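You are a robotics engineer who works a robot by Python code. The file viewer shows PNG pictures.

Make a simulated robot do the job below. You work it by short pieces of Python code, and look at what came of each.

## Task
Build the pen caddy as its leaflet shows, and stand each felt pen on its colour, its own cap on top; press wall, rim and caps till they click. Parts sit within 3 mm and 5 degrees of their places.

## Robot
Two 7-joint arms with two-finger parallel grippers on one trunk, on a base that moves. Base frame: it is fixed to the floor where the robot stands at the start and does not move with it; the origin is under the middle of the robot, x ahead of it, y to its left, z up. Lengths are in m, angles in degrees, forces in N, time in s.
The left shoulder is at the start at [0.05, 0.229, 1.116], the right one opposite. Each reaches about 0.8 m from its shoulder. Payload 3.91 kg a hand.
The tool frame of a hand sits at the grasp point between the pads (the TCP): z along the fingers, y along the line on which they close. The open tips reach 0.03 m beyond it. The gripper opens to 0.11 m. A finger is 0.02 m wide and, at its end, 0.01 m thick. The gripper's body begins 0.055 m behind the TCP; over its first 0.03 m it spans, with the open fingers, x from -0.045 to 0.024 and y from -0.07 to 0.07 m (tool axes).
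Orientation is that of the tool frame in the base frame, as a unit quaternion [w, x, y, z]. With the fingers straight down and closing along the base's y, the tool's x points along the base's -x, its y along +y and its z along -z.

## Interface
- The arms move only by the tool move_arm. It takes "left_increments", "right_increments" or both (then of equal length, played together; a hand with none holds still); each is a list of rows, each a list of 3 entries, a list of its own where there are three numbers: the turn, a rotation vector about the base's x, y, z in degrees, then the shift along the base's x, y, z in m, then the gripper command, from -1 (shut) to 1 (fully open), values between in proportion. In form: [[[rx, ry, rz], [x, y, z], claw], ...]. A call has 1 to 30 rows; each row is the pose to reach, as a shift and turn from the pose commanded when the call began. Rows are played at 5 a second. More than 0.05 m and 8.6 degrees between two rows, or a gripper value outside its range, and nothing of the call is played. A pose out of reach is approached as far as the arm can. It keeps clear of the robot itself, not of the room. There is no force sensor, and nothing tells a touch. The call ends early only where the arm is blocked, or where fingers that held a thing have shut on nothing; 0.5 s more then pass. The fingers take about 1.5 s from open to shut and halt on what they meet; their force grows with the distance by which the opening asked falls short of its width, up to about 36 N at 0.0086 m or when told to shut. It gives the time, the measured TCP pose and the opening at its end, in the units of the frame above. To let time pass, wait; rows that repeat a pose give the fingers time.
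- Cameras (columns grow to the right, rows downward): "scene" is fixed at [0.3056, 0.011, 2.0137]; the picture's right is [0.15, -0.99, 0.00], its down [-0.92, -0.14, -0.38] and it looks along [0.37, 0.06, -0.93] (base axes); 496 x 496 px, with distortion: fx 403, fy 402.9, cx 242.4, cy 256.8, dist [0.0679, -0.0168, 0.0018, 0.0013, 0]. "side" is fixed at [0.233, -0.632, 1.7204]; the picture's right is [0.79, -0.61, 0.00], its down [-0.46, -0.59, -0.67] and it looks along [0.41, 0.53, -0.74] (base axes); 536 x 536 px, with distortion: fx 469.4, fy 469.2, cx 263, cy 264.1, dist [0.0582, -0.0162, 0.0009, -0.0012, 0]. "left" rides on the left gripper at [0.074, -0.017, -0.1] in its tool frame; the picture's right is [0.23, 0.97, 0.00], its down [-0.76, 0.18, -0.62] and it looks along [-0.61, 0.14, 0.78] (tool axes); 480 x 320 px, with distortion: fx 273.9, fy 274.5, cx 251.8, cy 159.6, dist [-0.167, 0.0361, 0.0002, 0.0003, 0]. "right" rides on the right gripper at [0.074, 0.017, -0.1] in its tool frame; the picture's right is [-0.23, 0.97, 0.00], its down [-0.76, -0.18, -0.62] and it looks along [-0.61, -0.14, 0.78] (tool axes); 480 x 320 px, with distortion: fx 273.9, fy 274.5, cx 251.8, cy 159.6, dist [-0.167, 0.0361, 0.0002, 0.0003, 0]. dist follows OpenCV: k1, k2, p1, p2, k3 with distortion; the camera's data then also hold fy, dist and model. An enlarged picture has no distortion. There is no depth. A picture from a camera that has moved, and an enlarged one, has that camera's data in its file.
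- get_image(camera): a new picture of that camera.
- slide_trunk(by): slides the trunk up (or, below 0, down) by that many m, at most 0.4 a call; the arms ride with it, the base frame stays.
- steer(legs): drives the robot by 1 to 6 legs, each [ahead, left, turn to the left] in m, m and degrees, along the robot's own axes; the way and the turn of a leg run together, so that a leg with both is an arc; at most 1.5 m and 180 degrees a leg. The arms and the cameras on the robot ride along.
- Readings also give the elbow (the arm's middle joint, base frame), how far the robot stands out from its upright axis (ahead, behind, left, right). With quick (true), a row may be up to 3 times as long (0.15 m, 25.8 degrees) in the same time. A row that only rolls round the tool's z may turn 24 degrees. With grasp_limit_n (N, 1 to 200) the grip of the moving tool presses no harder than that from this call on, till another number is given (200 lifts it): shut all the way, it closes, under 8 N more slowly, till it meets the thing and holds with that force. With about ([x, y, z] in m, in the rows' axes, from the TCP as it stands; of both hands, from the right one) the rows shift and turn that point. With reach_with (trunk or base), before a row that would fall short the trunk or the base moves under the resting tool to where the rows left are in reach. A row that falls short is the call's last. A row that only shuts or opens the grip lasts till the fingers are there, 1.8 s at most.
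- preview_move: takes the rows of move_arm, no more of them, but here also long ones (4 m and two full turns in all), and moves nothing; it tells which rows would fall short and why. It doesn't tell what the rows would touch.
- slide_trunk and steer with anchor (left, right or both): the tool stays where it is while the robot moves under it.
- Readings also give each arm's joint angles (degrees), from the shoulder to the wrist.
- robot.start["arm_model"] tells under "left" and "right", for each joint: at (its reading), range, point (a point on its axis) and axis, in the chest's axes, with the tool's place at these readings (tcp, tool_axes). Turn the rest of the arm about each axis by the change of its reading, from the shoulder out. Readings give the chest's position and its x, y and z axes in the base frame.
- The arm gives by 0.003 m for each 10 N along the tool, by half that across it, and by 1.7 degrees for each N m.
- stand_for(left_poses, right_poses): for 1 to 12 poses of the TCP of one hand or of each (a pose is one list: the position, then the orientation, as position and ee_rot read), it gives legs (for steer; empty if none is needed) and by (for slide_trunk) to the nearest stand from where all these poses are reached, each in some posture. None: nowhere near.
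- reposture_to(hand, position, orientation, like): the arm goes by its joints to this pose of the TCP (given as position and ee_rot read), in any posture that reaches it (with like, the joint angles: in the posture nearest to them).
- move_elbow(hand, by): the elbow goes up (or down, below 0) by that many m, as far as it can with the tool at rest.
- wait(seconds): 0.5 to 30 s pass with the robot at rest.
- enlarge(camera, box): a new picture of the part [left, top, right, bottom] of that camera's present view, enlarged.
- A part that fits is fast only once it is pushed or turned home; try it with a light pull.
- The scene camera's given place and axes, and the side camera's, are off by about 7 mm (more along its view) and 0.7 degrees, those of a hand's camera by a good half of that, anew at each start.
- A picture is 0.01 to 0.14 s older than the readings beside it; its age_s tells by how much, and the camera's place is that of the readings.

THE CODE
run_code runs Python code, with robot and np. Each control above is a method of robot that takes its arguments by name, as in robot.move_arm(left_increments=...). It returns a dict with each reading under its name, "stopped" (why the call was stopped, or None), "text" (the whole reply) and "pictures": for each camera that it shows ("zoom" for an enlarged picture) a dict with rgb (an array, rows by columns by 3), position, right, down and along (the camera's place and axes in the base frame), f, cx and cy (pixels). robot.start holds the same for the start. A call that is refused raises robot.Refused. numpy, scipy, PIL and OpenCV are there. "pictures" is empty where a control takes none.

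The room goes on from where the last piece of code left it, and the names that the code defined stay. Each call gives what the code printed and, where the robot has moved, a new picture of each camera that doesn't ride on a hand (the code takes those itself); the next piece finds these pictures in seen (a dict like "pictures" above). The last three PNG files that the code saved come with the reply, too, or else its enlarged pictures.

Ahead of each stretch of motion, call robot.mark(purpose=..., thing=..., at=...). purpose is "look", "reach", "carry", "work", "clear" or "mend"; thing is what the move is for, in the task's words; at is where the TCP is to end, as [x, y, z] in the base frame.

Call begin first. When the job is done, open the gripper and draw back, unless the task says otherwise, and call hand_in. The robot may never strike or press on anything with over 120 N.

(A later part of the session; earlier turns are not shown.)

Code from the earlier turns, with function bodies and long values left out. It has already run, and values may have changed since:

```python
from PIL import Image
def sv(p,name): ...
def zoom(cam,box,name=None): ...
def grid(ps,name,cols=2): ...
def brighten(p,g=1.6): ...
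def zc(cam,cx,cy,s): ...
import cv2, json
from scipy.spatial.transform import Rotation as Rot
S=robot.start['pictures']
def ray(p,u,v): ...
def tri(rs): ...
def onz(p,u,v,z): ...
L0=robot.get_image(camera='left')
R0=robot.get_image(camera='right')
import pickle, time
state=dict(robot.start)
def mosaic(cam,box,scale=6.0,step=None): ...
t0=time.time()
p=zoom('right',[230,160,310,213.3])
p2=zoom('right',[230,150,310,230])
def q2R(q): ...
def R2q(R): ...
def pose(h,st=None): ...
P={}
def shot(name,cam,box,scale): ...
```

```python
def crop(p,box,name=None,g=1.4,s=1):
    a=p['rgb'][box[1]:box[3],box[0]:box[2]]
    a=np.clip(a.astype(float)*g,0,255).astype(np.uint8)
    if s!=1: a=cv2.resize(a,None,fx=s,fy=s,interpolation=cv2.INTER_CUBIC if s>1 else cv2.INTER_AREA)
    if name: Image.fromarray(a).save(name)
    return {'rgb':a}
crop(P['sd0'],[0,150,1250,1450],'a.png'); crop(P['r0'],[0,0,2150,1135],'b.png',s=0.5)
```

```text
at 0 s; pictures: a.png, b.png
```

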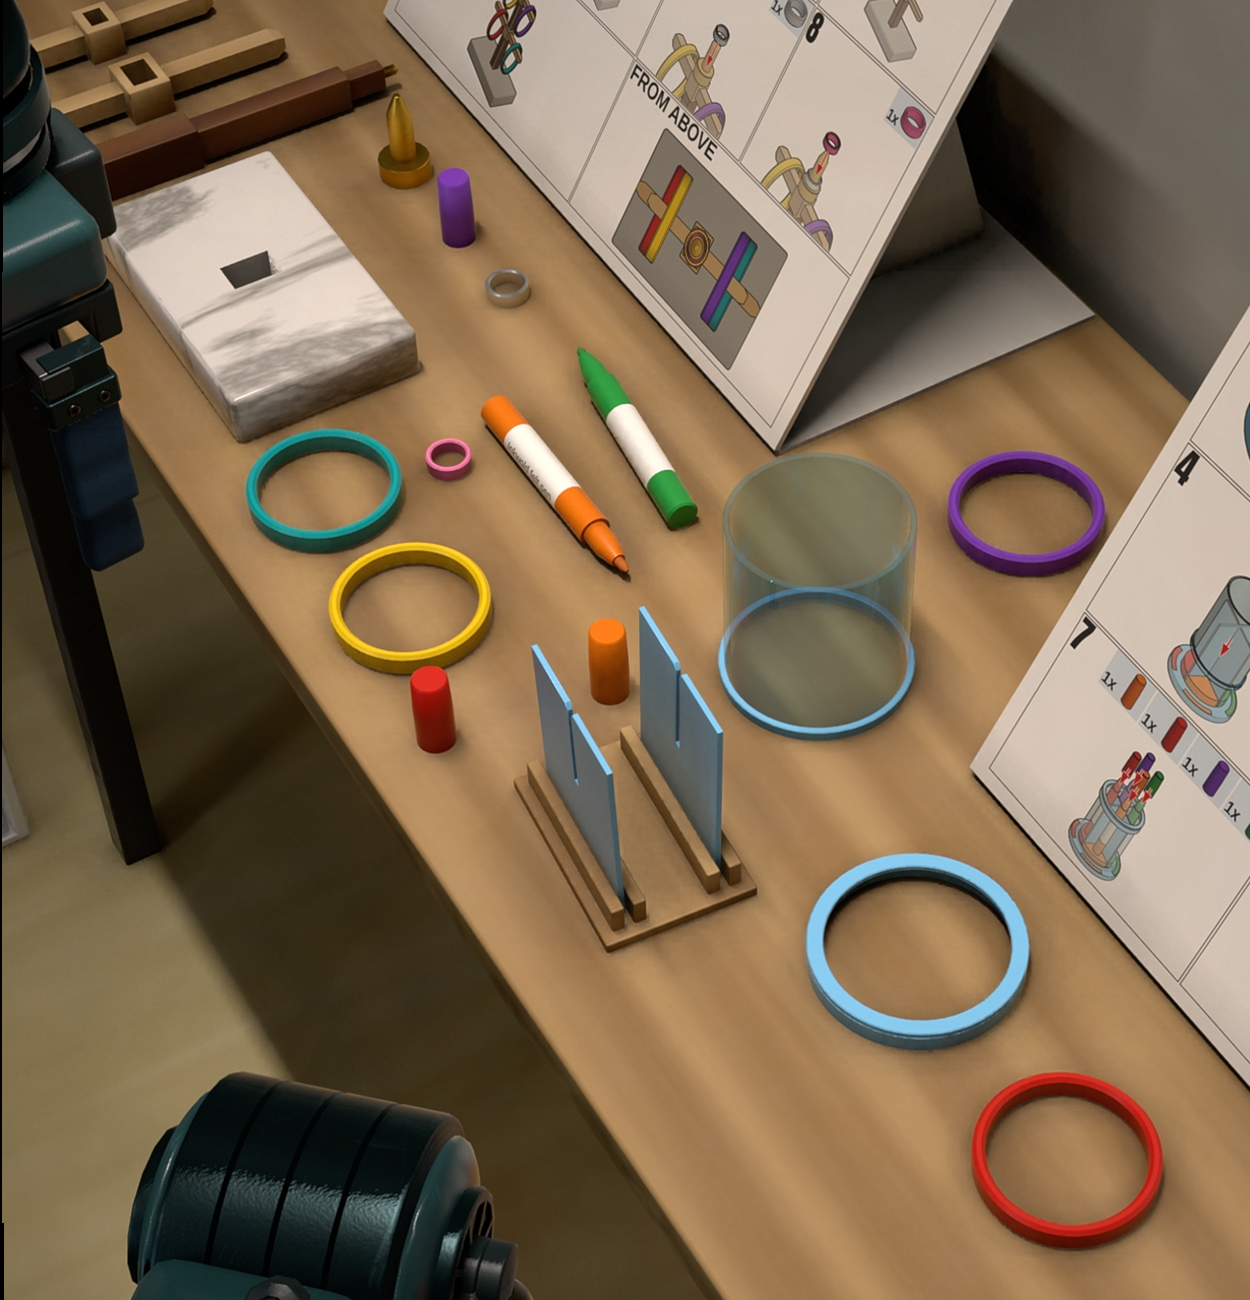

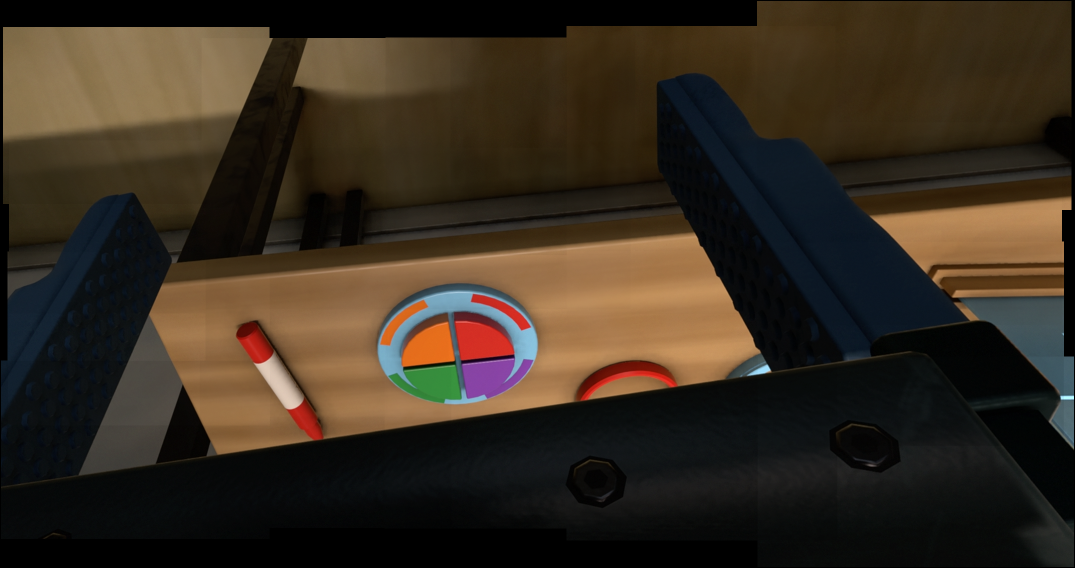

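```python
from scipy.optimize import least_squares
CAL={c:np.zeros(6) for c in ['scene','side','left','right']}
def campose(p,cal=None,dp=None):
    cal=cal or CAL
    R=np.array([p['right'],p['down'],p['along']],float).T
    U,_,Vt=np.linalg.svd(R); R=U@Vt
    c=cal[p['cam']]
    if dp is None: dp=p.get('dp',np.zeros(6))
    c=c+dp
    return np.array(p['position'])+R@c[:3], R@Rot.from_rotvec(c[3:]).as_matrix()
def proj(p,X,cp=None):
    o,R=cp or campose(p); Y=(np.asarray(X,float)-o)@R
    return np.stack([p['cx']+p['f']*Y[...,0]/Y[...,2],p['cy']+p['f']*Y[...,1]/Y[...,2]],-1)
def cray(p,u,v):
    o,R=campose(p); d=R@np.array([(u-p['cx'])/p['f'],(v-p['cy'])/p['f'],1]); return o,d/np.linalg.norm(d)
def conz(p,u,v,z):
    o,d=cray(p,u,v); return o+d*(z-o[2])/d[2]
cv={'l0':lambda u,v:(u*1.1099,v*1.1095),'sc0':lambda u,v:(u*1.0458,v*1.0458),'sd0':lambda u,v:(u,v+150),'r0':lambda u,v:(u*2,v*2)}
raw={'rcap':{'l0':(1238,518),'sc0':(1165,1014),'sd0':(430,679)},
'ocap':{'l0':(1135,682),'sc0':(1231,886),'sd0':(607,631)},
'pcap':{'l0':(1765,998),'sc0':(744,613),'sd0':(454,177)},
'dnl':{'l0':(1014,642),'sc0':(1277,966),'sd0':(536,646)},
'dnr':{'sc0':(1415,1015),'sd0':(610,773)},
'dfl':{'l0':(973,753),'sc0':(1309,883),'sd0':(643,608)},
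'dfr':{'l0':(721,676),'sc0':(1445,931),'sd0':(719,733)},
'pink':{'l0':(1537,745),'sc0':(953,825),'sd0':(448,455)},
'teal':{'l0':(1630,644),'sc0':(901,917),'sd0':(324,484)},
'rackc':{'l0':(828,353),'sc0':(1418,1081),'sd0':(608,946),'r0':(936,266)},
'rackd':{'l0':(1115,463),'sc0':(1250,1023),'sd0':(514,782)},
'otip':{'l0':(1252,740),'sc0':(1159,818),'sd0':(627,573)},
'gtip':{'l0':(1521,899),'sc0':(946,672),'sd0':(580,348)},
'leafc':{'l0':(791,742),'sc0':(1489,782),'sd0':(972,770)},
'leafd':{'l0':(1262,905),'sc0':(1149,646),'sd0':(776,449)},
'base':{'sc0':(1978,1158),'r0':(458,362)},
}
obs=[(n,k,cv[k](*uv)) for n in raw for k,uv in raw[n].items()]
pz=zc('side',326,405,90)
def z2m(pz,pm,u,v): return ((u-pz['cx'])/pz['f']*pm['f']+pm['cx'],(v-pz['cy'])/pz['f']*pm['f']+pm['cy'])
obs.append(('base','sd0',z2m(pz,P['sd0'],270,791-536)))
pz=zc('side',400,440,90)
obs.append(('gcap','sd0',z2m(pz,P['sd0'],1013-536,720-536))); obs.append(('gcap','sc0',cv['sc0'](2313,964)))
obs.append(('rtip','sd0',z2m(pz,P['sd0'],768-536,731-536))); obs.append(('rtip','sc0',cv['sc0'](2195,1056)))
names=sorted({o[0] for o in obs})
X0=np.array([tri([cray(P[k],*uv) for m,k,uv in obs if m==n])[0] for n in names])
cams=list(CAL)
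sig={'scene':np.array([.005,.005,.01,.008,.008,.008]),'side':np.array([.005,.005,.01,.008,.008,.008]),'left':np.array([.003,.003,.004,.005,.005,.005]),'right':np.array([.003,.003,.004,.005,.005,.005])}
def res(x):
    cal={c:x[6*i:6*i+6] for i,c in enumerate(cams)}; X=x[24:].reshape(-1,3)
    cps={k:campose(P[k],cal) for k in P}
    r=[cal[c]/sig[c] for c in cams]
    for n,k,uv in obs: r.append((proj(P[k],X[names.index(n)],cps[k])-uv)/1.2)
    return np.concatenate(r)
sol=least_squares(res,np.r_[np.zeros(24),X0.ravel()],loss='soft_l1')
for i,c in enumerate(cams): CAL[c]=sol.x[6*i:6*i+6]; print(c,CAL[c])
PT=dict(zip(names,sol.x[24:].reshape(-1,3)))
for n in names: print(n,PT[n])
print(np.abs(sol.fun[24:]).max(),sol.fun[24:].std())
```

```text
scene [ 0.0061 -0.0009 -0.0076 -0.0052  0.0162  0.0029]
side [-0.0032 -0.0019  0.0019 -0.0056 -0.0026 -0.0014]
left [ 0.0004 -0.0017  0.0025 -0.0025  0.0035 -0.0014]
right [ 0.0001  0.0011 -0.0007 -0.0011  0.0007  0.0031]
base [ 0.6073 -0.3598  0.7827]
dfl [0.682  0.0172 0.8629]
dfr [ 0.6657 -0.0561  0.8644]
dnl [0.635  0.0272 0.8626]
dnr [ 0.6191 -0.0462  0.8637]
gcap [ 0.7355 -0.532   0.806 ]
gtip [0.8096 0.2471 0.7707]
leafc [ 0.7886 -0.0763  0.7674]
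leafd [0.844  0.1321 0.7683]
ocap [0.6928 0.0605 0.8033]
otip [0.7377 0.1088 0.7719]
pcap [0.8155 0.363  0.8019]
pink [0.716  0.2242 0.7708]
rackc [ 0.6074 -0.0555  0.7673]
rackd [0.6266 0.0405 0.7673]
rcap [0.6161 0.0851 0.8029]
rtip [ 0.6836 -0.4797  0.7742]
teal [0.6574 0.2425 0.7717]
2.943646411884515 0.563813854956759
at 0 s; pictures: 129_zoom.png, 130_zoom.png
```

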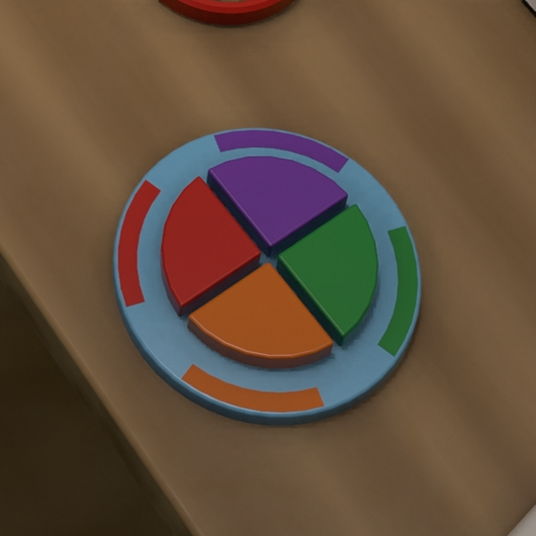

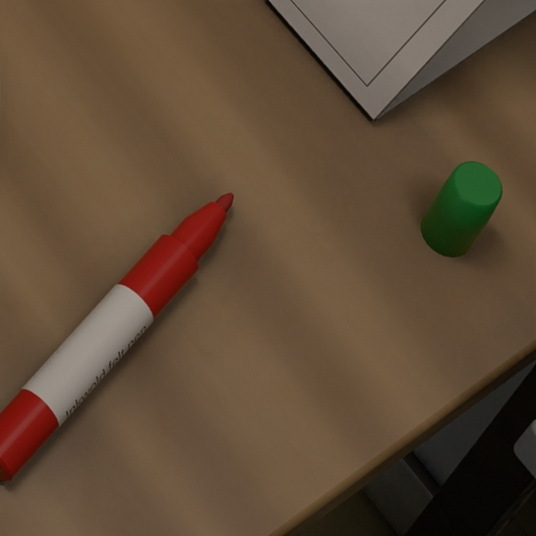

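```python
from scipy.ndimage import map_coordinates, gaussian_filter
def e2(a): return np.stack([np.cos(a),np.sin(a),0*np.asarray(a)],-1)
Z=np.array([0,0,1.])
def circ(c,r,a0=0,a1=2*np.pi,n=48):
    a=np.linspace(a0,a1,n+2)[1:-1]; return np.asarray(c)+r*e2(a), e2(a+np.pi/2)
def seg(A,B,n=10,m=0.12):
    t=np.linspace(m,1-m,n)[:,None]; d=(B-A); return A+t*d, np.tile(d/np.linalg.norm(d),(n,1))
def smooth(p):
    if 'sm' not in p: p['sm']=np.sqrt(gaussian_filter(p['rgb'].astype(np.float32),(0.8,0.8,0))+4)*16
    return p['sm']
def find_edges(p,X,T,w=4,thr=3.0):
    cp=campose(p); uv=proj(p,X,cp); t=proj(p,X+1e-4*T,cp)-uv; t/=np.linalg.norm(t,axis=1)[:,None]+1e-12
    n=np.stack([-t[:,1],t[:,0]],1)
    s=np.arange(-w-1,w+1.01,0.25); im=p['rgb']
    prof=0
    for k in (-1.5,0,1.5):
        pts=uv[:,None]+s[None,:,None]*n[:,None]+k*t[:,None]
        prof=prof+np.stack([map_coordinates(im[...,c],[pts[...,1],pts[...,0]],order=1,output=np.float32,mode='constant') for c in range(3)],-1)/3
    g=np.linalg.norm(gaussian_filter(prof,(0,3,0),order=(0,1,0),mode='nearest'),axis=2)*4
    gi=g[:,4:-4]; si=s[4:-4]
    i=(gi*np.exp(-0.5*(si/(1.2*w))**2)).argmax(1); ar=np.arange(len(i))
    ok=(gi[ar,i]>thr)&(i>0)&(i<len(si)-1)&(prof.sum(2).min(1)>1)
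    a,b,c=g[ar,i+3],g[ar,i+4],g[ar,i+5]; off=np.clip(0.5*(a-c)/(a-2*b+c-1e-9),-2,2)*0.25
    q=uv+(si[i]+off)[:,None]*n
    return ok,q,n
V={'z0':0.764,'bx':0.6073,'by':-0.3598,'byaw':0.0,'hb':0.007,'hq':0.017,'rq':0.037,'g':0.002,'r1':0.045,'r2':0.052,'aa':0.45,'rb':0.054}
def m_arcs(V,k='b'):
    c=np.array([V[k+'x'],V[k+'y'],V['z0']+V['hb']]); out=[]
    for i in range(4):
        m=V[k+'yaw']+np.pi/4+i*np.pi/2
        out+= [circ(c,V['r1'],m-V['aa'],m+V['aa'],10),circ(c,V['r2'],m-V['aa'],m+V['aa'],10)]
        for s in (-1,1): out.append(seg(c+V['r1']*e2(m+s*V['aa']),c+V['r2']*e2(m+s*V['aa']),4,0.25))
    return out
def m_quad(V,k='b'):
    c=np.array([V[k+'x'],V[k+'y'],V['z0']+V['hq']]); out=[]
    for i in range(4):
        a=V[k+'yaw']+i*np.pi/2; u=e2(a); v=e2(a+np.pi/2); g=V['g']
        out+=[circ(c,V['rq'],a+0.1,a+np.pi/2-0.1,10),seg(c+g*u+g*v,c+V['rq']*u+g*v,7),seg(c+g*u+g*v,c+V['rq']*v+g*u,7)]
    return out
def cat(cs): return np.concatenate([c[0] for c in cs]),np.concatenate([c[1] for c in cs])
def overlay(p,cs,name=None,s=2,pad=25,g=1.4,box=None,col=(255,255,0),r=1):
    X=cat(cs)[0] if isinstance(cs,list) else cs; uv=proj(p,X)
    H,W=p['rgb'].shape[:2]
    if box is None: box=[int(max(0,uv[:,0].min()-pad)),int(max(0,uv[:,1].min()-pad)),int(min(W,uv[:,0].max()+pad)),int(min(H,uv[:,1].max()+pad))]
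    if s>20: s=s/max(box[2]-box[0],box[3]-box[1])
    a=np.ascontiguousarray(crop(p,box,None,g,s)['rgb'])
    for u,v in uv: cv2.circle(a,(int(((u-box[0]+.5)*s-.5)*16),int(((v-box[1]+.5)*s-.5)*16)),int(16*r),col,-1,cv2.LINE_AA,4)
    if name: Image.fromarray(a).save(name)
    return {'rgb':a,'box':box,'s':s}
for uv in [(1955,1066),(1956,1078),(1884,1113),(1896,1119),(2013,1077),(2070,1152),(1984,1090),(1974,1229)]:
    X=conz(P['sc0'],*cv['sc0'](*uv),0.7735)-PT['base']; print(np.hypot(*X[:2]),np.degrees(np.arctan2(X[1],X[0])))
for uv in [(68,815),(2329,1395),(372,178),(2391,645)]: print(conz(P['sc0'],*cv['sc0'](*uv),0.764))
V['z0']=0.766
grid([overlay(P[k],m_arcs(V)+m_quad(V),s=500) for k in ['sc0','sd0','r0']],'a.png',3)
```

```text
0.052574726443835484 12.618769464027169
0.045898474617760504 13.509479229390475
0.052857921557633324 68.60061848616739
0.045800810644447715 68.31259434781953
0.053836434863455664 -22.306473448327722
0.053709428814374446 -76.39393387706015
0.040441624155724935 -6.775295843279824
0.036801350446160834 -177.62559876873541
[0.6493 0.727  0.764 ]
[ 0.5126 -0.5529  0.764 ]
[1.0959 0.6793 0.764 ]
[ 0.9576 -0.6019  0.764 ]
at 0 s; pictures: a.png
```

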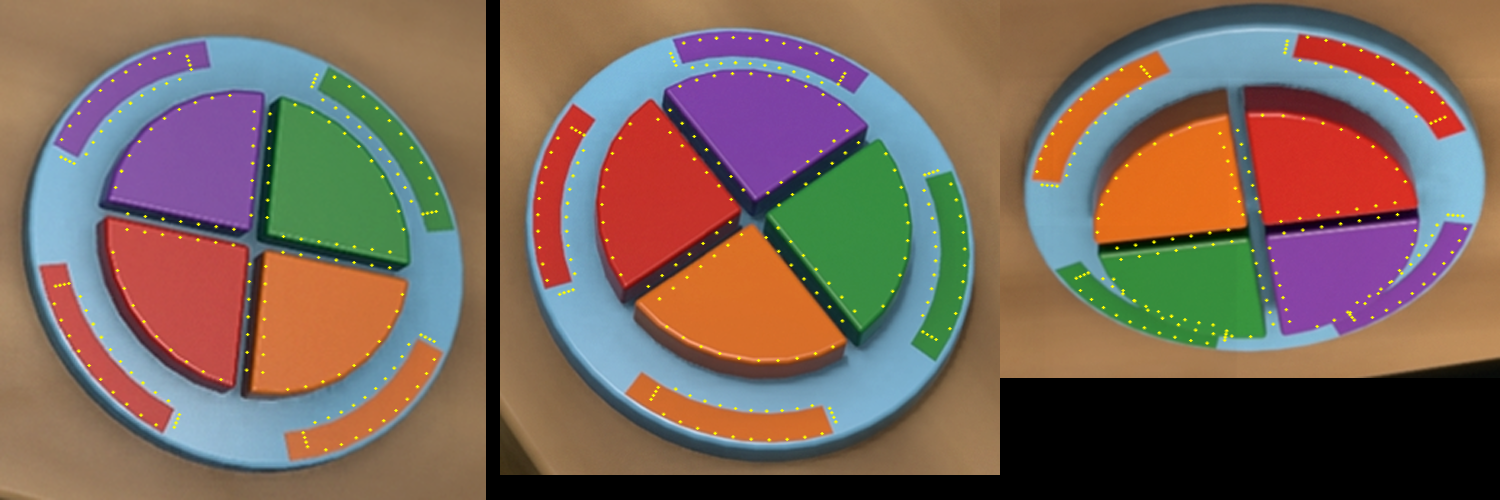

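```python
def fit(items,free,V,freecam=(),freepic=(),pobs=(),ws=(6,3,2),prior=None,verbose=True,thr=3.0,sg=0.6,dps=None):
    """items: (picture name, model fn[, weight]); pobs: (picture, fn(V)->3D, uv, sigma)"""
    free=list(free); prior=prior or {}
    dps=np.array([.0003]*3+[.0007]*3) if dps is None else dps
    pics=sorted({it[0] for it in items}|{o[0] for o in pobs})
    for w in ws:
        E=[]
        for it in items:
            k,fn=it[:2]; wt=it[2] if len(it)>2 else 1
            X,T=cat(fn(V)); ok,q,n=find_edges(P[k],X,T,w,thr); E.append((k,fn,ok,q[ok],n[ok],wt))
        def unpack(x):
            W=dict(V); W.update(zip(free,x)); i=len(free); cal=dict(CAL); dp={}
            for c in freecam: cal[c]=x[i:i+6]; i+=6
            for k in freepic: dp[k]=x[i:i+6]; i+=6
            return W,cal,dp
        def res(x,split=False):
            W,cal,dp=unpack(x); cps={k:campose(P[k],cal,dp.get(k)) for k in pics}; r=[]; cache={}
            for k,fn,ok,q,n,wt in E:
                if fn not in cache: cache[fn]=cat(fn(W))[0]
                r.append(((proj(P[k],cache[fn][ok],cps[k])-q)*n).sum(1)/sg*wt)
            for k,fn,uv,s in pobs: r.append((proj(P[k],fn(W),cps[k])-uv)/s)
            if split: return r
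            r=[np.sign(a)*np.sqrt(np.log1p(a*a/2)*2) for a in r]
            for c in freecam: r.append(cal[c]/sig[c])
            for k in freepic: r.append(dp[k]/dps)
            for k,(m,s) in prior.items(): r.append([(W[k]-m)/s])
            return np.concatenate(r)
        x0=np.concatenate([[V[k] for k in free]]+[CAL[c] for c in freecam]+[P[k].get('dp',np.zeros(6)) for k in freepic])
        sol=least_squares(res,x0,x_scale='jac',max_nfev=25)
        W,cal,dp=unpack(sol.x); V.update(W); CAL.update(cal)
        for k in dp: P[k]['dp']=dp[k]
    if verbose:
        sd=np.sqrt(np.abs(np.diag(np.linalg.pinv(sol.jac.T@sol.jac,1e-14))))
        print(', '.join(f"{k}={V[k]:.4f}({s*1e3:.2f})" for k,s in zip(free,sd) if not k.startswith('_')))
        i=len(free)
        for c in freecam: print(c,CAL[c]*1e3,'+-',np.round(sd[i:i+6]*1e3,2)); i+=6
        rs=res(sol.x,True)
        print('; '.join(f"{e[0]}:{len(r)}/{len(e[2])} {np.median(np.abs(r))*sg/e[5]:.2f}" for e,r in zip(E,rs) if len(r)))
        if pobs: print('points rms',np.sqrt(np.mean(np.concatenate(rs[len(E):])**2)))
    return sol
V.update(byaw=np.radians(-4.6),r1=0.0468,r2=0.0535,aa=0.48,rq=0.038,bx=0.608)
fit([(k,m_arcs) for k in ['sc0','sd0','r0']]+[(k,m_quad) for k in ['sc0','sd0','r0']],['bx','by','byaw','hb','hq','rq','g','r1','r2','aa'],V)
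def div_frame(V,k):
    R=Rot.from_euler('ZXY',[V[k+'yaw'],V[k+'lean'],V[k+'pitch']]).as_matrix()
    return np.array([V[k+'x'],V[k+'y'],V[k+'z']]),R   # origin: middle of slotted edge; x along width, y normal, z out of slotted edge
def div_curves(V,o,R,eye,parts='all'):
    W,H,T,sw,sd=V['dW']/2,V['dH'],V['dT']/2,V['dsw']/2,V['dsd']
    e=R.T@(eye-o); sy=np.sign(e[1]); f=lambda x,y,z:o+R@np.array([x,y,z]); out=[]
    for s in (-1,1):
        out.append(seg(f(s*0.005,sy*T,0),f(s*W,sy*T,0),8))
        if e[2]>0: out.append(seg(f(s*0.005,-sy*T,0),f(s*W,-sy*T,0),8))
        ys=-sy if s*e[0]>W else sy
        out.append(seg(f(s*W,ys*T,0),f(s*W,ys*T,-H+0.012),12,0.05))
        if abs(e[0])<0.5*abs(e[1]):
            ys=-sy if -s*e[0]>-sw else sy
            out.append(seg(f(s*sw,ys*T,-0.005),f(s*sw,ys*T,-sd),6))
        if parts=='free':
            ys=-sy if e[2]<-H else sy
            out.append(seg(f(0,ys*T,-H),f(s*W,ys*T,-H),8))
    out.append(seg(f(-sw,sy*T,-sd),f(sw,sy*T,-sd),3,0.35))
    return out
def m_div(k,pic,parts='all'):
    eye=campose(P[pic])[0]
    return lambda V: div_curves(V,*div_frame(V,k),eye,parts)
for k,a,b in [('dn','dnl','dnr'),('df','dfl','dfr')]:
    c=(PT[a]+PT[b])/2; d=PT[a]-PT[b]
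    V.update({k+'x':c[0],k+'y':c[1],k+'z':c[2],k+'yaw':np.arctan2(d[1],d[0]),k+'lean':0.,k+'pitch':0.})
V.update(dW=0.075,dH=0.095,dT=0.003,dsw=0.004,dsd=0.047)
print('slot bottom near',tri([cray(P['l0'],*cv['l0'](928,513)),cray(P['sd0'],*cv['sd0'](577,781))]))
print('wall top',tri([cray(P['sc0'],*cv['sc0'](1336,725)),cray(P['sd0'],*cv['sd0'](820,521))]))
print('wall bot',tri([cray(P['sc0'],*cv['sc0'](1331,782)),cray(P['sd0'],*cv['sd0'](817,660))]))
print('rim top',tri([cray(P['sc0'],*cv['sc0'](1582,929)),cray(P['sd0'],*cv['sd0'](918,942))]))
grid([overlay(P[k],m_div('dn',k)(V)+m_div('df',k)(V),s=500) for k in ['sc0','sd0','l0']]+[overlay(P[k],m_arcs(V)+m_quad(V),s=500) for k in ['sc0','sd0','r0']],'a.png',3)
```

```text
bx=0.6073(0.03), by=-0.3596(0.02), byaw=-0.0693(0.49), hb=0.0076(0.05), hq=0.0173(0.05), rq=0.0380(0.03), g=0.0020(0.02), r1=0.0462(0.03), r2=0.0531(0.03), aa=0.4851(0.55)
sc0:112/112 0.13; sd0:112/112 0.22; r0:105/112 0.38; sc0:95/96 0.33; sd0:96/96 0.42; r0:90/96 0.60
slot bottom near (array([ 0.6271, -0.0097,  0.8173]), [0.00019719344144658344, 0.0001971934414466255])
wall top (array([0.7746, 0.0152, 0.8575]), [6.642725484867793e-05, 6.642725484877493e-05])
wall bot (array([0.7747, 0.0143, 0.7686]), [0.00022132590237406585, 0.00022132590237410429])
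rim top (array([ 0.7056, -0.1369,  0.7768]), [8.786701976095309e-05, 8.786701976094556e-05])
at 0 s; pictures: a.png
```

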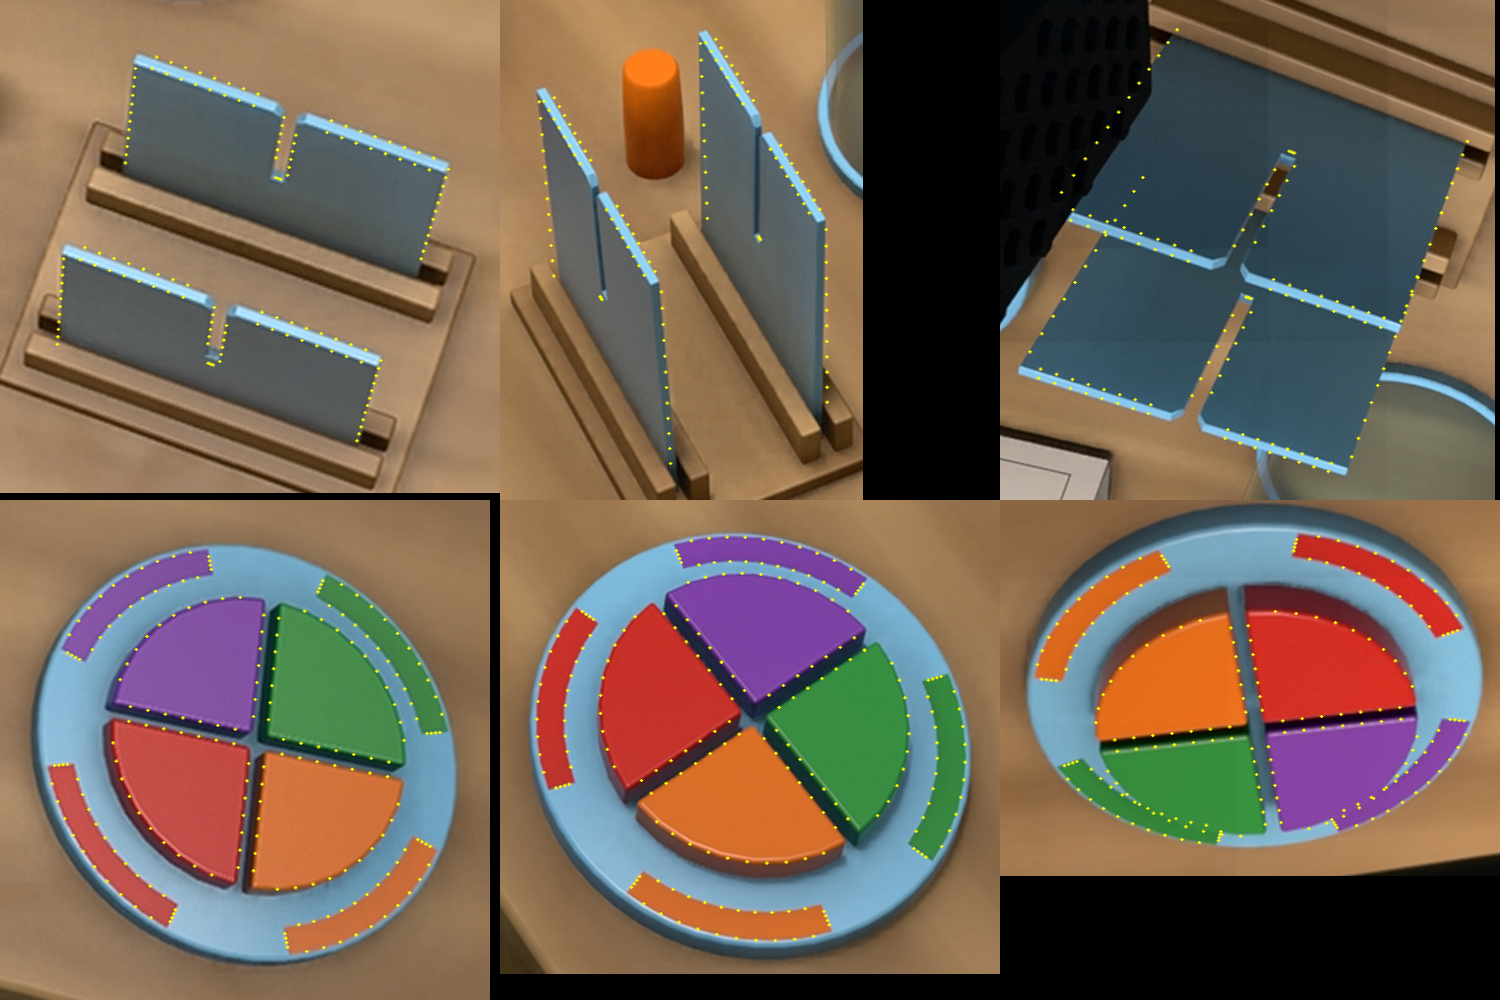

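```python
def unit(v): v=np.asarray(v,float); return v/np.linalg.norm(v)
def cyl_basis(o,a,eye,r):
    e=eye-o; e=e-a*(e@a); d=np.linalg.norm(e); u=e/d; v=np.cross(a,u); return u,v,np.arccos(min(r/d,0.999))
def cyl_sil(o,a,eye,s0,s1,r0,r1=None,n=8):
    r1=r0 if r1 is None else r1
    h=(eye-o)@a; re=r0+(r1-r0)*(h-s0)/(s1-s0)
    u,v,ph=cyl_basis(o,a,eye,re)
    return [seg(o+a*s0+r0*(np.cos(ph)*u+s*np.sin(ph)*v),o+a*s1+r1*(np.cos(ph)*u+s*np.sin(ph)*v),n,0.06) for s in (-1,1)]
def cyl_arc(o,a,eye,s,r,side=1,n=7,frac=0.7):
    u,v,ph=cyl_basis(o,a,eye,r)
    t=np.linspace(-frac*np.pi/2,frac*np.pi/2,n)[:,None] if side else np.linspace(0,2*np.pi,n,endpoint=False)[:,None]
    if side<0: t=t+np.pi
    return (o+a*s+r*(np.cos(t)*u+np.sin(t)*v),-np.sin(t)*u+np.cos(t)*v)
def pen_curves(V,o,a,eye):
    return cyl_sil(o,a,eye,V['ps1'],V['ps2'],V['pr'])+[cyl_arc(o,a,eye,V['ps1'],V['pr']),cyl_arc(o,a,eye,V['ps2'],V['pr'])]
def pen_frame(V,k): return np.array([V[k+'x'],V[k+'y'],V['z0']+V['pr']]),e2(V[k+'yaw'])
def m_pen(k,pic):
    eye=campose(P[pic])[0]
    return lambda V: pen_curves(V,*pen_frame(V,k),eye)
def cap_curves(V,o,a,eye):
    return [cyl_arc(o,a,eye,V['cH'],V['crt'],-1,9),cyl_arc(o,a,eye,0.0,V['cr'],1,9)]+cyl_sil(o,a,eye,0.002,0.024,V['cr'],None,6)
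def m_cap(k,pic):
    eye=campose(P[pic])[0]
    return lambda V: cap_curves(V,np.array([V[k+'x'],V[k+'y'],V['z0']]),Z,eye)
V.update(z0=0.765,pr=0.008,ps1=0.023,ps2=0.07,pL=0.122,cH=0.038,crt=0.0078,cr=0.0087)
for k,butt,tip,b1,b2,sh in [('po',(941,765),(1159,818),(982,774),(1066,795),(1109,805)),('pg',(1151,746),(946,672),(1110,731),(1029,701),(990,687)),('pr_',(2221,1294),(2195,1056),(2216,1246),(2206,1152),(2202,1108)),('pp',(467,228),(433,413),(460,260),(447,329),(439,366))]:
    B,T_,b1,b2,sh=[conz(P['sc0'],*cv['sc0'](*uv),z) for uv,z in zip((butt,tip,b1,b2,sh),(0.776,0.773,0.781,0.781,0.781))]
    d=T_-B; yaw=np.arctan2(d[1],d[0]); a=e2(yaw)
    print(k,B,T_,np.degrees(yaw),d@a,(b1-B)@a,(b2-B)@a,(sh-B)@a)
    B=T_-0.122*a
    V.update({k+'x':B[0],k+'y':B[1],k+'yaw':yaw})
for k,n in [('co','ocap'),('cr_','rcap'),('cp','pcap'),('cg','gcap')]: V.update({k+'x':PT[n][0],k+'y':PT[n][1]})
V.update(wx=0.7747,wy=0.0147,wH=0.093,wr=0.040,wfr=0.0425,wfh=0.003,rx=0.7056,ry=-0.1369,rH=0.011,rro=0.044,rri=0.0365)
def m_rim(V):
    c=np.array([V['rx'],V['ry'],V['z0']+V['rH']]); return [circ(c,V['rro']),circ(c,V['rri'])]
def m_wall(pic):
    eye=campose(P[pic])[0]
    def fn(V):
        o=np.array([V['wx'],V['wy'],V['z0']])
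        return [cyl_arc(o,Z,eye,V['wH'],V['wr'],-1,20,0.9),cyl_arc(o,Z,eye,V['wfh'],V['wfr'],1,20,0.9)]+cyl_sil(o,Z,eye,0.03,0.085,V['wr'])
    return fn
grid([overlay(P[k],m_pen(n,k)(V),s=400,pad=70) for n,k in [('po','sc0'),('pg','sd0'),('pr_','r0'),('pp','sc0')]]+[overlay(P[k],m_cap(n,k)(V),s=400) for n,k in [('co','l0'),('cr_','sd0'),('cp','sc0'),('cg','sd0')]]+[overlay(P[k],m_rim(V),s=400) for k in ['sc0','sd0']]+[overlay(P[k],m_wall(k)(V),s=400) for k in ['sc0','sd0']],'a.png',4)
```

```text
po [0.7492 0.2374 0.776 ] [0.7369 0.1086 0.773 ] -95.45418734490532 0.12939927131462214 0.02539037544075899 0.07537695439839467 0.10072912204616401
pg [0.7787 0.12   0.776 ] [0.808  0.2464 0.773 ] 76.98203808237997 0.12978095802551276 0.024616691769638103 0.07543046104052892 0.09995389029952478
pr_ [ 0.5548 -0.4919  0.776 ] [ 0.684  -0.4801  0.773 ] 5.201419390200792 0.12973467789206372 0.02430204307640261 0.07462300614628677 0.09872791598980335
pp [1.0611 0.6032 0.776 ] [0.9304 0.5893 0.773 ] -173.89484135688505 0.1314757054111421 0.026905504597422886 0.07683566498797473 0.10311276971744354
at 0 s; pictures: a.png
```

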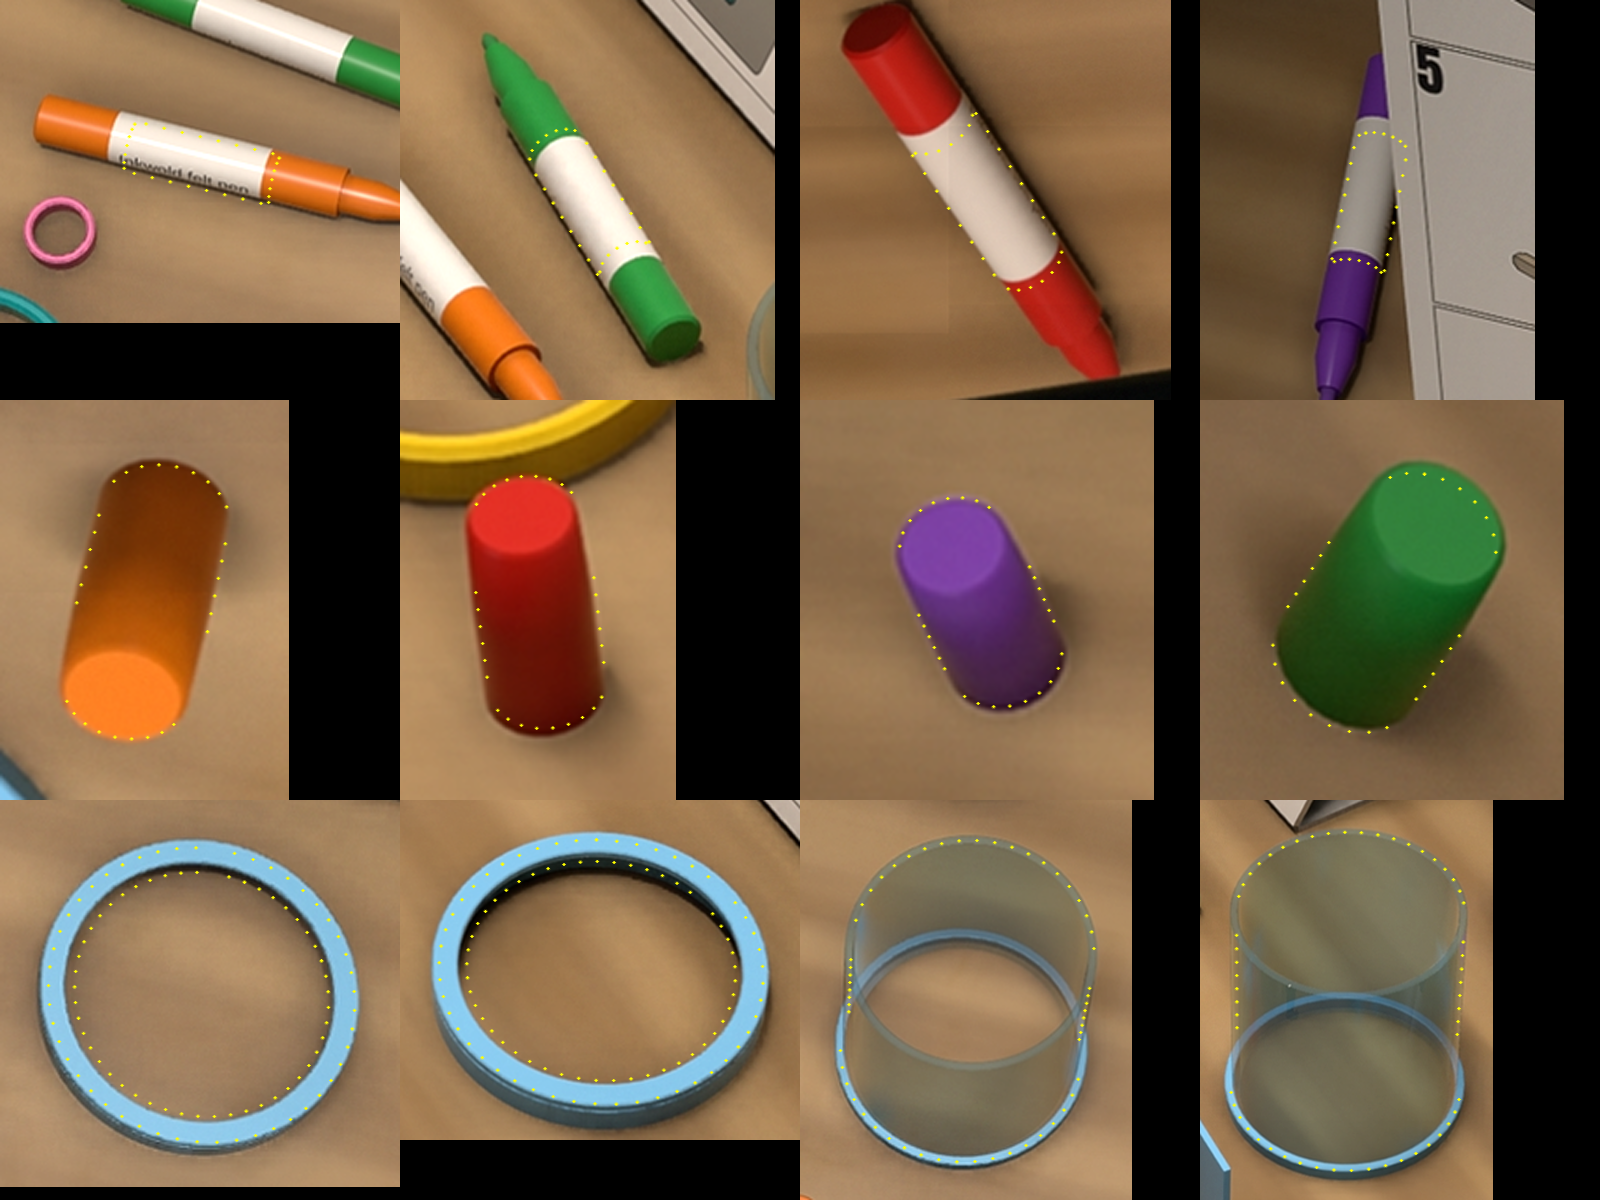

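```python
for k in ['po','pg','pr_','pp']:
    a=e2(V[k+'yaw']); V[k+'x']-=0.008*a[0]; V[k+'y']-=0.008*a[1]
V.update(pL=0.13,ps1=0.025,ps2=0.075,pr=0.0085,rro=0.0458,rri=0.0385,wr=0.0415,wfr=0.0435,rH=0.012)
for n in names:
    for i,c in enumerate('xyz'): V['_'+n+c]=PT[n][i]
def ptfn(n):
    mp={'ocap':'co','rcap':'cr_','pcap':'cp','gcap':'cg'}; mt={'otip':'po','gtip':'pg','rtip':'pr_'}
    if n in mp: return lambda V:np.array([V[mp[n]+'x'],V[mp[n]+'y'],V['z0']+V['cH']])
    if n in mt: return lambda V:(lambda o,a:o+a*V['pL'])(*pen_frame(V,mt[n]))
    return lambda V:np.array([V['_'+n+c] for c in 'xyz'])
keep=['pink','teal','rackc','rackd','leafc','leafd']
POBS=[(k,ptfn(n),np.array(uv),1.2) for n,k,uv in obs if n in keep or n.endswith('cap') or n.endswith('tip')]
POBS.append(('sc0',lambda V:(lambda o,a:o+a*V['pL'])(*pen_frame(V,'pp')),np.array(cv['sc0'](433,413)),1.2))
ITEMS=[(k,m_arcs) for k in ['sc0','sd0','r0']]+[(k,m_quad,0.6) for k in ['sc0','sd0','r0']]
ITEMS+=[(k,m_div(d,k)) for k in ['sc0','sd0','l0'] for d in ['dn','df']]
ITEMS+=[(k,m_pen(n,k),0.7) for n,ks in [('po',['sc0','sd0','l0']),('pg',['sc0','sd0','l0']),('pr_',['sc0','sd0','r0']),('pp',['sc0'])] for k in ks]
ITEMS+=[(k,m_cap(n,k)) for n,ks in [('co',['sc0','sd0','l0']),('cr_',['sc0','sd0','l0']),('cp',['sc0','sd0','l0']),('cg',['sc0','sd0'])] for k in ks]
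ITEMS+=[(k,m_rim,0.7) for k in ['sc0','sd0']]+[(k,m_wall(k),0.5) for k in ['sc0','sd0']]
FREE=['z0','bx','by','byaw','hb','hq','rq','g','r1','r2','aa','dW','dT','dsw','dsd','pr','ps2','pL','cH','crt','cr','wx','wy','wH','wr','wfr','wfh','rx','ry','rH','rro','rri']
FREE+=[d+s for d in ['dn','df'] for s in ['x','y','z','yaw','lean']]+[n+s for n in ['po','pg','pr_','pp'] for s in ['x','y','yaw']]+[n+s for n in ['co','cr_','cp','cg'] for s in 'xy']+['_'+n+c for n in keep for c in 'xyz']
t0=time.time()
sol=fit(ITEMS,FREE,V,freecam=cams,pobs=POBS,ws=(5,3,2))
print(time.time()-t0)
```

```text
z0=0.7642(3.72), bx=0.6080(2.69), by=-0.3578(2.49), byaw=-0.0700(2.84), hb=0.0083(0.14), hq=0.0179(0.18), rq=0.0380(0.24), g=0.0020(0.04), r1=0.0463(0.29), r2=0.0532(0.33), aa=0.4853(0.52), dW=0.0754(0.47), dT=0.0026(0.04), dsw=0.0036(0.07), dsd=0.0474(0.34), pr=0.0080(0.06), ps2=0.0750(0.32), pL=0.1298(0.70), cH=0.0395(0.28), crt=0.0080(0.09), cr=0.0087(0.06), wx=0.7756(3.43), wy=0.0173(2.43), wH=0.0942(0.68), wr=0.0418(0.28), wfr=0.0441(0.33), wfh=0.0055(0.46), rx=0.7069(3.06), ry=-0.1340(2.17), rH=0.0118(0.19), rro=0.0457(0.29), rri=0.0388(0.25), dnx=0.6276(2.75), dny=-0.0072(2.19), dnz=0.8640(3.26), dnyaw=1.3621(2.94), dnlean=-0.0253(1.80), dfx=0.6747(2.94), dfy=-0.0172(2.23), dfz=0.8641(3.26), dfyaw=1.3620(2.97), dflean=0.0196(1.99), pox=0.7532(3.50), poy=0.2406(3.08), poyaw=-1.6799(4.42), pgx=0.7811(3.57), pgy=0.1238(2.84), pgyaw=1.3390(4.37), pr_x=0.5553(2.68), pr_y=-0.4903(2.99), pr_yaw=0.0961(3.63), ppx=1.0630(5.35), ppy=0.6091(5.38), ppyaw=-3.0352(8.20), cox=0.6936(3.09), coy=0.0629(2.45), cr_x=0.6165(2.79), cr_y=0.0876(2.45), cpx=0.8168(3.94), cpy=0.3663(3.85), cgx=0.7366(3.33), cgy=-0.5308(3.35)
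scene [ 9.7687 -2.2507 -9.5625 -5.1692 11.7561  4.7374] +- [2.15 2.67 5.29 1.04 1.24 2.61]
side [-2.4065  0.2314  0.9428 -2.1114 -3.5849  0.6368] +- [2.63 2.01 4.89 0.59 1.99 2.15]
left [ 0.8803 -1.0742  2.6    -4.6555  8.1565  0.5751] +- [2.23 1.94 2.69 1.1  1.9  2.24]
right [ 1.8718  0.0964 -1.7689 -1.9287  0.8791  1.4699] +- [2.25 2.04 2.56 1.38 1.98 2.24]
sc0:112/112 0.06; sd0:112/112 0.10; r0:105/112 0.09; sc0:93/96 0.24; sd0:96/96 0.28; r0:91/96 0.48; sc0:71/71 0.14; sc0:71/71 0.09; sd0:59/59 0.09; sd0:59/59 0.07; l0:64/71 0.21; l0:66/71 0.17; sc0:30/30 0.15; sd0:30/30 0.21; l0:30/30 0.08; sc0:30/30 0.18; sd0:30/30 0.09; l0:30/30 0.10; sc0:30/30 0.21; sd0:30/30 0.09; r0:30/30 0.22; sc0:24/30 0.08; sc0:30/30 0.18; sd0:30/30 0.18; l0:30/30 0.20; sc0:30/30 0.19; sd0:30/30 0.09; l0:30/30 0.19; sc0:30/30 0.18; sd0:30/30 0.10; l0:30/30 0.16; sc0:30/30 0.09; sd0:30/30 0.18; sc0:96/96 0.17; sd0:96/96 0.13; sc0:55/56 0.13; sd0:56/56 0.12
points rms 0.8435296295027629
14.705566883087158
at 0 s; pictures: none, as the robot has not moved
```

```python
def fullray(cam,u,v):
    p=dict(S[cam]); K=np.array([[p['f'],0,p['cx']],[0,p['fy'],p['cy']],[0,0,1]])
    x,y=cv2.undistortPointsIter(np.array([[[u,v]]],float),K,np.array(p['dist'],float),None,None,(3,100,1e-10))[0,0]
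    p['cam']=cam; o,R=campose(p); return o,unit(R@np.array([x,y,1]))
def fz(cam,u,v,z):
    o,d=fullray(cam,u,v); return o+d*(z-o[2])/d[2]
LF={}
for n,a,b in [('bTL',(443,13),(239,71)),('bTR',(1209,182),(320,137)),('pTL',(1604,327),(362,186)),('pTR',(2453,514),(514,310))]:
    LF[n],e=tri([cray(P['sc0'],*cv['sc0'](*a)),fullray('side',*b)]); print(n,LF[n],e)
for n,a in [('bBL',(486,487)),('bBR',(1149,646)),('pBL',(1489,782)),('pBR',(2214,953))]:
    LF[n]=conz(P['sc0'],*cv['sc0'](*a),0.767); print(n,LF[n])
print('cabinet floor corner',conz(P['sc0'],*cv['sc0'](421,1137),0),fz('side',143,295,0),fz('side',58,331,0))
for z in (0.9,1.0,1.1): print('cab top',z,fz('side',56,75,z),fz('side',85,118,z))
print('legs',conz(P['sc0'],*cv['sc0'](520,1093),0),conz(P['sc0'],*cv['sc0'](1892,1458),0))
print('wheels',tri([fullray('scene',277,460),fullray('side',92,408)]),fz('scene',193,445,0.1),fz('scene',277,457,0.1))
AM=robot.start['arm_model']
def rotm(a,t):
    K=np.array([[0,-a[2],a[1]],[a[2],0,-a[0]],[-a[1],a[0],0]]); return np.eye(3)+np.sin(t)*K+(1-np.cos(t))*K@K
ARM={h:dict(at=np.array(AM[h]['at']),rng=np.array(AM[h]['range']),pt=np.array(AM[h]['point']),ax=np.array([unit(a) for a in AM[h]['axis']]),tcp=np.array(AM[h]['tcp']),R=np.array(AM[h]['tool_axes']).T) for h in AM}
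def fk(h,q):
    A=ARM[h]; R=np.eye(3); t=np.zeros(3); pts=[];axs=[]
    for i in range(7):
        pts.append(R@A['pt'][i]+t); axs.append(R@A['ax'][i])
        Ri=rotm(A['ax'][i],np.radians(q[i]-A['at'][i])); t=t+R@(A['pt'][i]-Ri@A['pt'][i]); R=R@Ri
    return R@A['tcp']+t,R@A['R'],np.array(pts),np.array(axs)
def ik(h,p,R,q0,it=60,ns=0.3):
    A=ARM[h]; q=np.array(q0,float); mid=A['rng'].mean(1); half=(A['rng'][:,1]-A['rng'][:,0])/2
    for k in range(it):
        pp,RR,pts,axs=fk(h,q); e=np.r_[p-pp,0.2*Rot.from_matrix(R@RR.T).as_rotvec()]
        J=np.r_[np.cross(axs,pp-pts).T,0.2*axs.T]; Ji=J.T@np.linalg.inv(J@J.T+1e-4*np.eye(6))
        u=(q-mid)/half; dq=Ji@e+(np.eye(7)-Ji@J)@(-ns*u**5*(k<it-6))
        q=np.clip(q+np.degrees(dq)*min(1,0.3/max(np.abs(dq).max(),1e-9)),A['rng'][:,0],A['rng'][:,1])
    return q,np.linalg.norm(e),np.min(half-np.abs(q-mid)),pts
def Rzx(z,x):
    z=unit(z); x=np.asarray(x,float); x=unit(x-z*(x@z)); return np.array([x,np.cross(z,x),z]).T
def hd(deg): return e2(np.radians(deg))
def Rdown(deg): return Rzx(-Z,hd(deg))
def Rhor(deg,pitch=0): return Rzx(hd(deg)*np.cos(np.radians(pitch))-Z*np.sin(np.radians(pitch)),Z)
def check(h,stand,seq,q0=None,zc=1.1167):
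    q=np.array(state[h+'_joint angles']) if q0 is None else q0
    Rb=rotm(Z,np.radians(stand[2])); c=np.array([stand[0],stand[1],zc])
    for n,p,R in seq:
        q,e,m,pts=ik(h,Rb.T@(np.array(p)-c),Rb.T@R,q)
        print(f"{h} {n:10s} err {e:.4f} margin {m:5.1f} q {np.round(q)} elbow {np.round(Rb@pts[3]+c,2)}")
    return q
st=(0.27,-0.07,0)
check('right',st,[('d1 pick',(0.6276,-0.007,0.865),Rdown(-102)),('d1 put',(0.608,-0.358,0.867),Rdown(-94)),('hand',(0.62,-0.17,1.0),Rhor(90)),('d2 put',(0.626,-0.358,0.867),Rdown(176)),('wall',(0.7756,0.0173,0.86),Rdown(200)),('wall up',(0.608,-0.358,0.97),Rdown(180)),('rim',(0.707,-0.134,0.796),Rdown(135)),('gcap',(0.7366,-0.531,0.805),Rdown(-90)),('rpen',(0.653,-0.481,0.795),Rdown(5.5)),('rpen put',(0.57,-0.34,0.88),Rhor(0))])
check('left',st,[('d2 pick',(0.6747,-0.017,0.865),Rdown(-102)),('hand',(0.62,-0.07,1.0),Rhor(-90)),('wall',(0.7756,0.0173,0.86),Rdown(-140)),('wall put',(0.608,-0.358,0.97),Rdown(180)),('open',(0.742,0.143,0.795),Rdown(-96)),('put',(0.58,-0.35,0.88),Rhor(-60)),('gpen',(0.8037,0.2197,0.795),Rdown(77)),('put',(0.61,-0.35,0.88),Rhor(-60))])
```

```text
bTL [1.0375 0.5327 1.0299] [8.165344753794157e-05, 8.165344753792874e-05]
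bTR [0.9958 0.1184 1.027 ] [0.0006233454515217491, 0.0006233454515213632]
pTL [ 0.9388 -0.0893  1.027 ] [0.0005948133206972769, 0.0005948133206975268]
pTR [ 0.8941 -0.5045  1.0299] [0.00035098735667783487, 0.00035098735667807106]
bBL [0.8911 0.5508 0.767 ]
bBR [0.8461 0.1349 0.767 ]
pBL [ 0.79   -0.0741  0.767 ]
pBR [ 0.7475 -0.491   0.767 ]
cabinet floor corner [0.6178 0.7721 0.    ] [0.614  0.7768 0.    ] [0.2342 0.8252 0.    ]
cab top 0.9 [0.6514 1.1193 0.9   ] [0.6141 0.7941 0.9   ]
cab top 1.0 [0.6002 0.9058 1.    ] [0.5674 0.6203 1.    ]
cab top 1.1 [0.5489 0.6923 1.1   ] [0.5207 0.4465 1.1   ]
legs [0.6684 0.6966 0.    ] [ 0.5336 -0.5192  0.    ]
wheels (array([ 0.2228, -0.1096,  0.8546]), [0.006161458232143661, 0.006161458232143634]) [0.1839 0.1795 0.1   ] [ 0.1906 -0.1806  0.1   ]
right d1 pick    err 0.2209 margin   0.0 q [-66. 147.  66. 111.  97. -61.  23.] elbow [ 0.57 -0.45  1.22]
right d1 put     err 0.0000 margin  15.3 q [-44. 125.  21. 129.  93. -53. -29.] elbow [ 0.46 -0.55  1.24]
right hand       err 0.1747 margin   0.0 q [-66. 110.  63. 123. 164. -37.  59.] elbow [ 0.44 -0.58  1.16]
right d2 put     err 0.0000 margin  19.0 q [-46. 127.  23. 125.  96. -53.  59.] elbow [ 0.47 -0.54  1.24]
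right wall       err 0.3067 margin   0.0 q [-66. 147.  63.  85. 107. -61.  57.] elbow [ 0.57 -0.45  1.22]
right wall up    err 0.0000 margin  14.6 q [-27. 120.  26. 129. 109. -71.  50.] elbow [ 0.41 -0.56  1.25]
right rim        err 0.1606 margin   0.0 q [-66. 147.  50. 102.  98. -51. 122.] elbow [ 0.57 -0.45  1.21]
right gcap       err 0.0000 margin   1.5 q [-65. 127.  22.  80. 120. -49. -83.] elbow [ 0.5  -0.54  1.18]
right rpen       err 0.0000 margin  12.6 q [ -53.  118.   15.  105.   98.  -46. -156.] elbow [ 0.45 -0.57  1.19]
right rpen put   err 0.0000 margin   4.2 q [-13.  76. -61. 140. -79. -77. -65.] elbow [ 0.31 -0.59  1.02]
left d2 pick    err 0.0000 margin  36.0 q [  90.   25. -101.  106.  -93.   79.  -21.] elbow [0.61 0.27 1.11]
left hand       err 0.0000 margin  20.5 q [ 41.  48. -58. 123. -49.  28. -68.] elbow [0.47 0.38 0.96]
left wall       err 0.0000 margin  35.0 q [ 88.  23. -99.  84. -91.  80. -80.] elbow [0.61 0.26 1.1 ]
left wall put   err 0.1518 margin   0.0 q [101. -23. -93.  47. -78.  89. -95.] elbow [0.59 0.02 1.17]
left open       err 0.0000 margin  38.5 q [  76.   44.  -95.   95. -101.   77.  -44.] elbow [0.55 0.36 1.06]
left put        err 0.0040 margin   0.0 q [ -13.  -23.  -48.   93. -146.   20.  -58.] elbow [0.27 0.02 0.84]
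left gpen       err 0.0000 margin  36.3 q [  73.   44.  -86.   76. -100.   79.  109.] elbow [0.55 0.36 1.05]
left put        err 0.2724 margin   0.0 q [ 103.  -23. -147.  102. -164.   85.  160.] elbow [0.6  0.03 1.16]
at 0 s; pictures: none, as the robot has not moved
```

```python
# analytic-free batch IK over seeds
SEED={'left':[[70,30,-80,95,-90,75,-40],[30,10,-60,90,-120,40,0],[30,30,-40,110,-30,40,-60],[70,30,-80,95,-90,75,110],[20,30,-30,110,60,-50,0],[20,30,-30,110,-20,-50,60]]}
print(ARM['right']['ax'],ARM['left']['ax'])
for s in ([70,30,-80,95,-90,75,-40],[70,30,80,95,90,75,40],[70,30,80,95,90,-75,40],[70,30,-80,95,90,-75,40]):
    print(s,fk('left',s)[0],fk('right',s)[0],fk('right',s)[1][:,0],fk('left',s)[1][:,0])
def pl(p,R): return [float(v) for v in p]+R2q(R)
r=robot.stand_for(left_poses=[pl((0.6747,-0.017,0.865),Rdown(-102)),pl((0.7756,0.0173,0.86),Rdown(-140)),pl((0.608,-0.358,0.97),Rdown(180)),pl((0.608,-0.358,0.867),Rdown(-94)),pl((0.8037,0.2197,0.795),Rdown(77)),pl((0.61,-0.35,0.88),Rhor(-60))],right_poses=[pl((0.626,-0.358,0.867),Rdown(176)),pl((0.707,-0.134,0.796),Rdown(135)),pl((0.653,-0.481,0.795),Rdown(5.5))])
print(r['text'])
grid([brighten(zoom('scene',[130,380,340,496]),2.2),brighten(zoom('side',[0,330,260,536]),2.2)],'a.png')
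```

```text
[[ 0.     -1.      0.    ]
 [-0.9645  0.      0.264 ]
 [ 0.1217 -0.8875  0.4445]
 [-0.071   0.4389  0.8957]
 [ 0.7563  0.6092 -0.2386]
 [ 0.6272 -0.7788 -0.0005]
 [-0.0002  0.0005 -1.    ]] [[ 0.     -1.      0.    ]
 [-0.2854  0.      0.9584]
 [-0.8554 -0.451  -0.2548]
 [ 0.2838  0.0034 -0.9589]
 [-0.4357  0.8912 -0.1258]
 [ 0.8984  0.4392  0.0001]
 [-0.0002  0.0001  1.    ]]
[70, 30, -80, 95, -90, 75, -40] [ 0.4398  0.0359 -0.2659] [ 0.4399 -0.0359 -0.2659] [-0.1674  0.9036  0.3944] [-0.1673 -0.9035  0.3946]
[70, 30, 80, 95, 90, 75, 40] [ 0.0682  0.7216 -0.1306] [ 0.0679 -0.7215 -0.1305] [-0.7653 -0.1986  0.6122] [-0.7654  0.1986  0.6121]
[70, 30, 80, 95, 90, -75, 40] [0.2216 0.6664 0.1982] [ 0.2214 -0.6664  0.1983] [-0.0658  0.9942  0.0851] [-0.066  -0.9942  0.0851]
[70, 30, -80, 95, 90, -75, 40] [ 0.4401  0.0359 -0.266 ] [ 0.4399 -0.0359 -0.2659] [-0.9333 -0.3587 -0.0147] [-0.9334  0.3586 -0.0146]
legs: [[0.3, -0.225, 0.0]]
by: -0.1
at 0 s; pictures: scene, side, a.png
```

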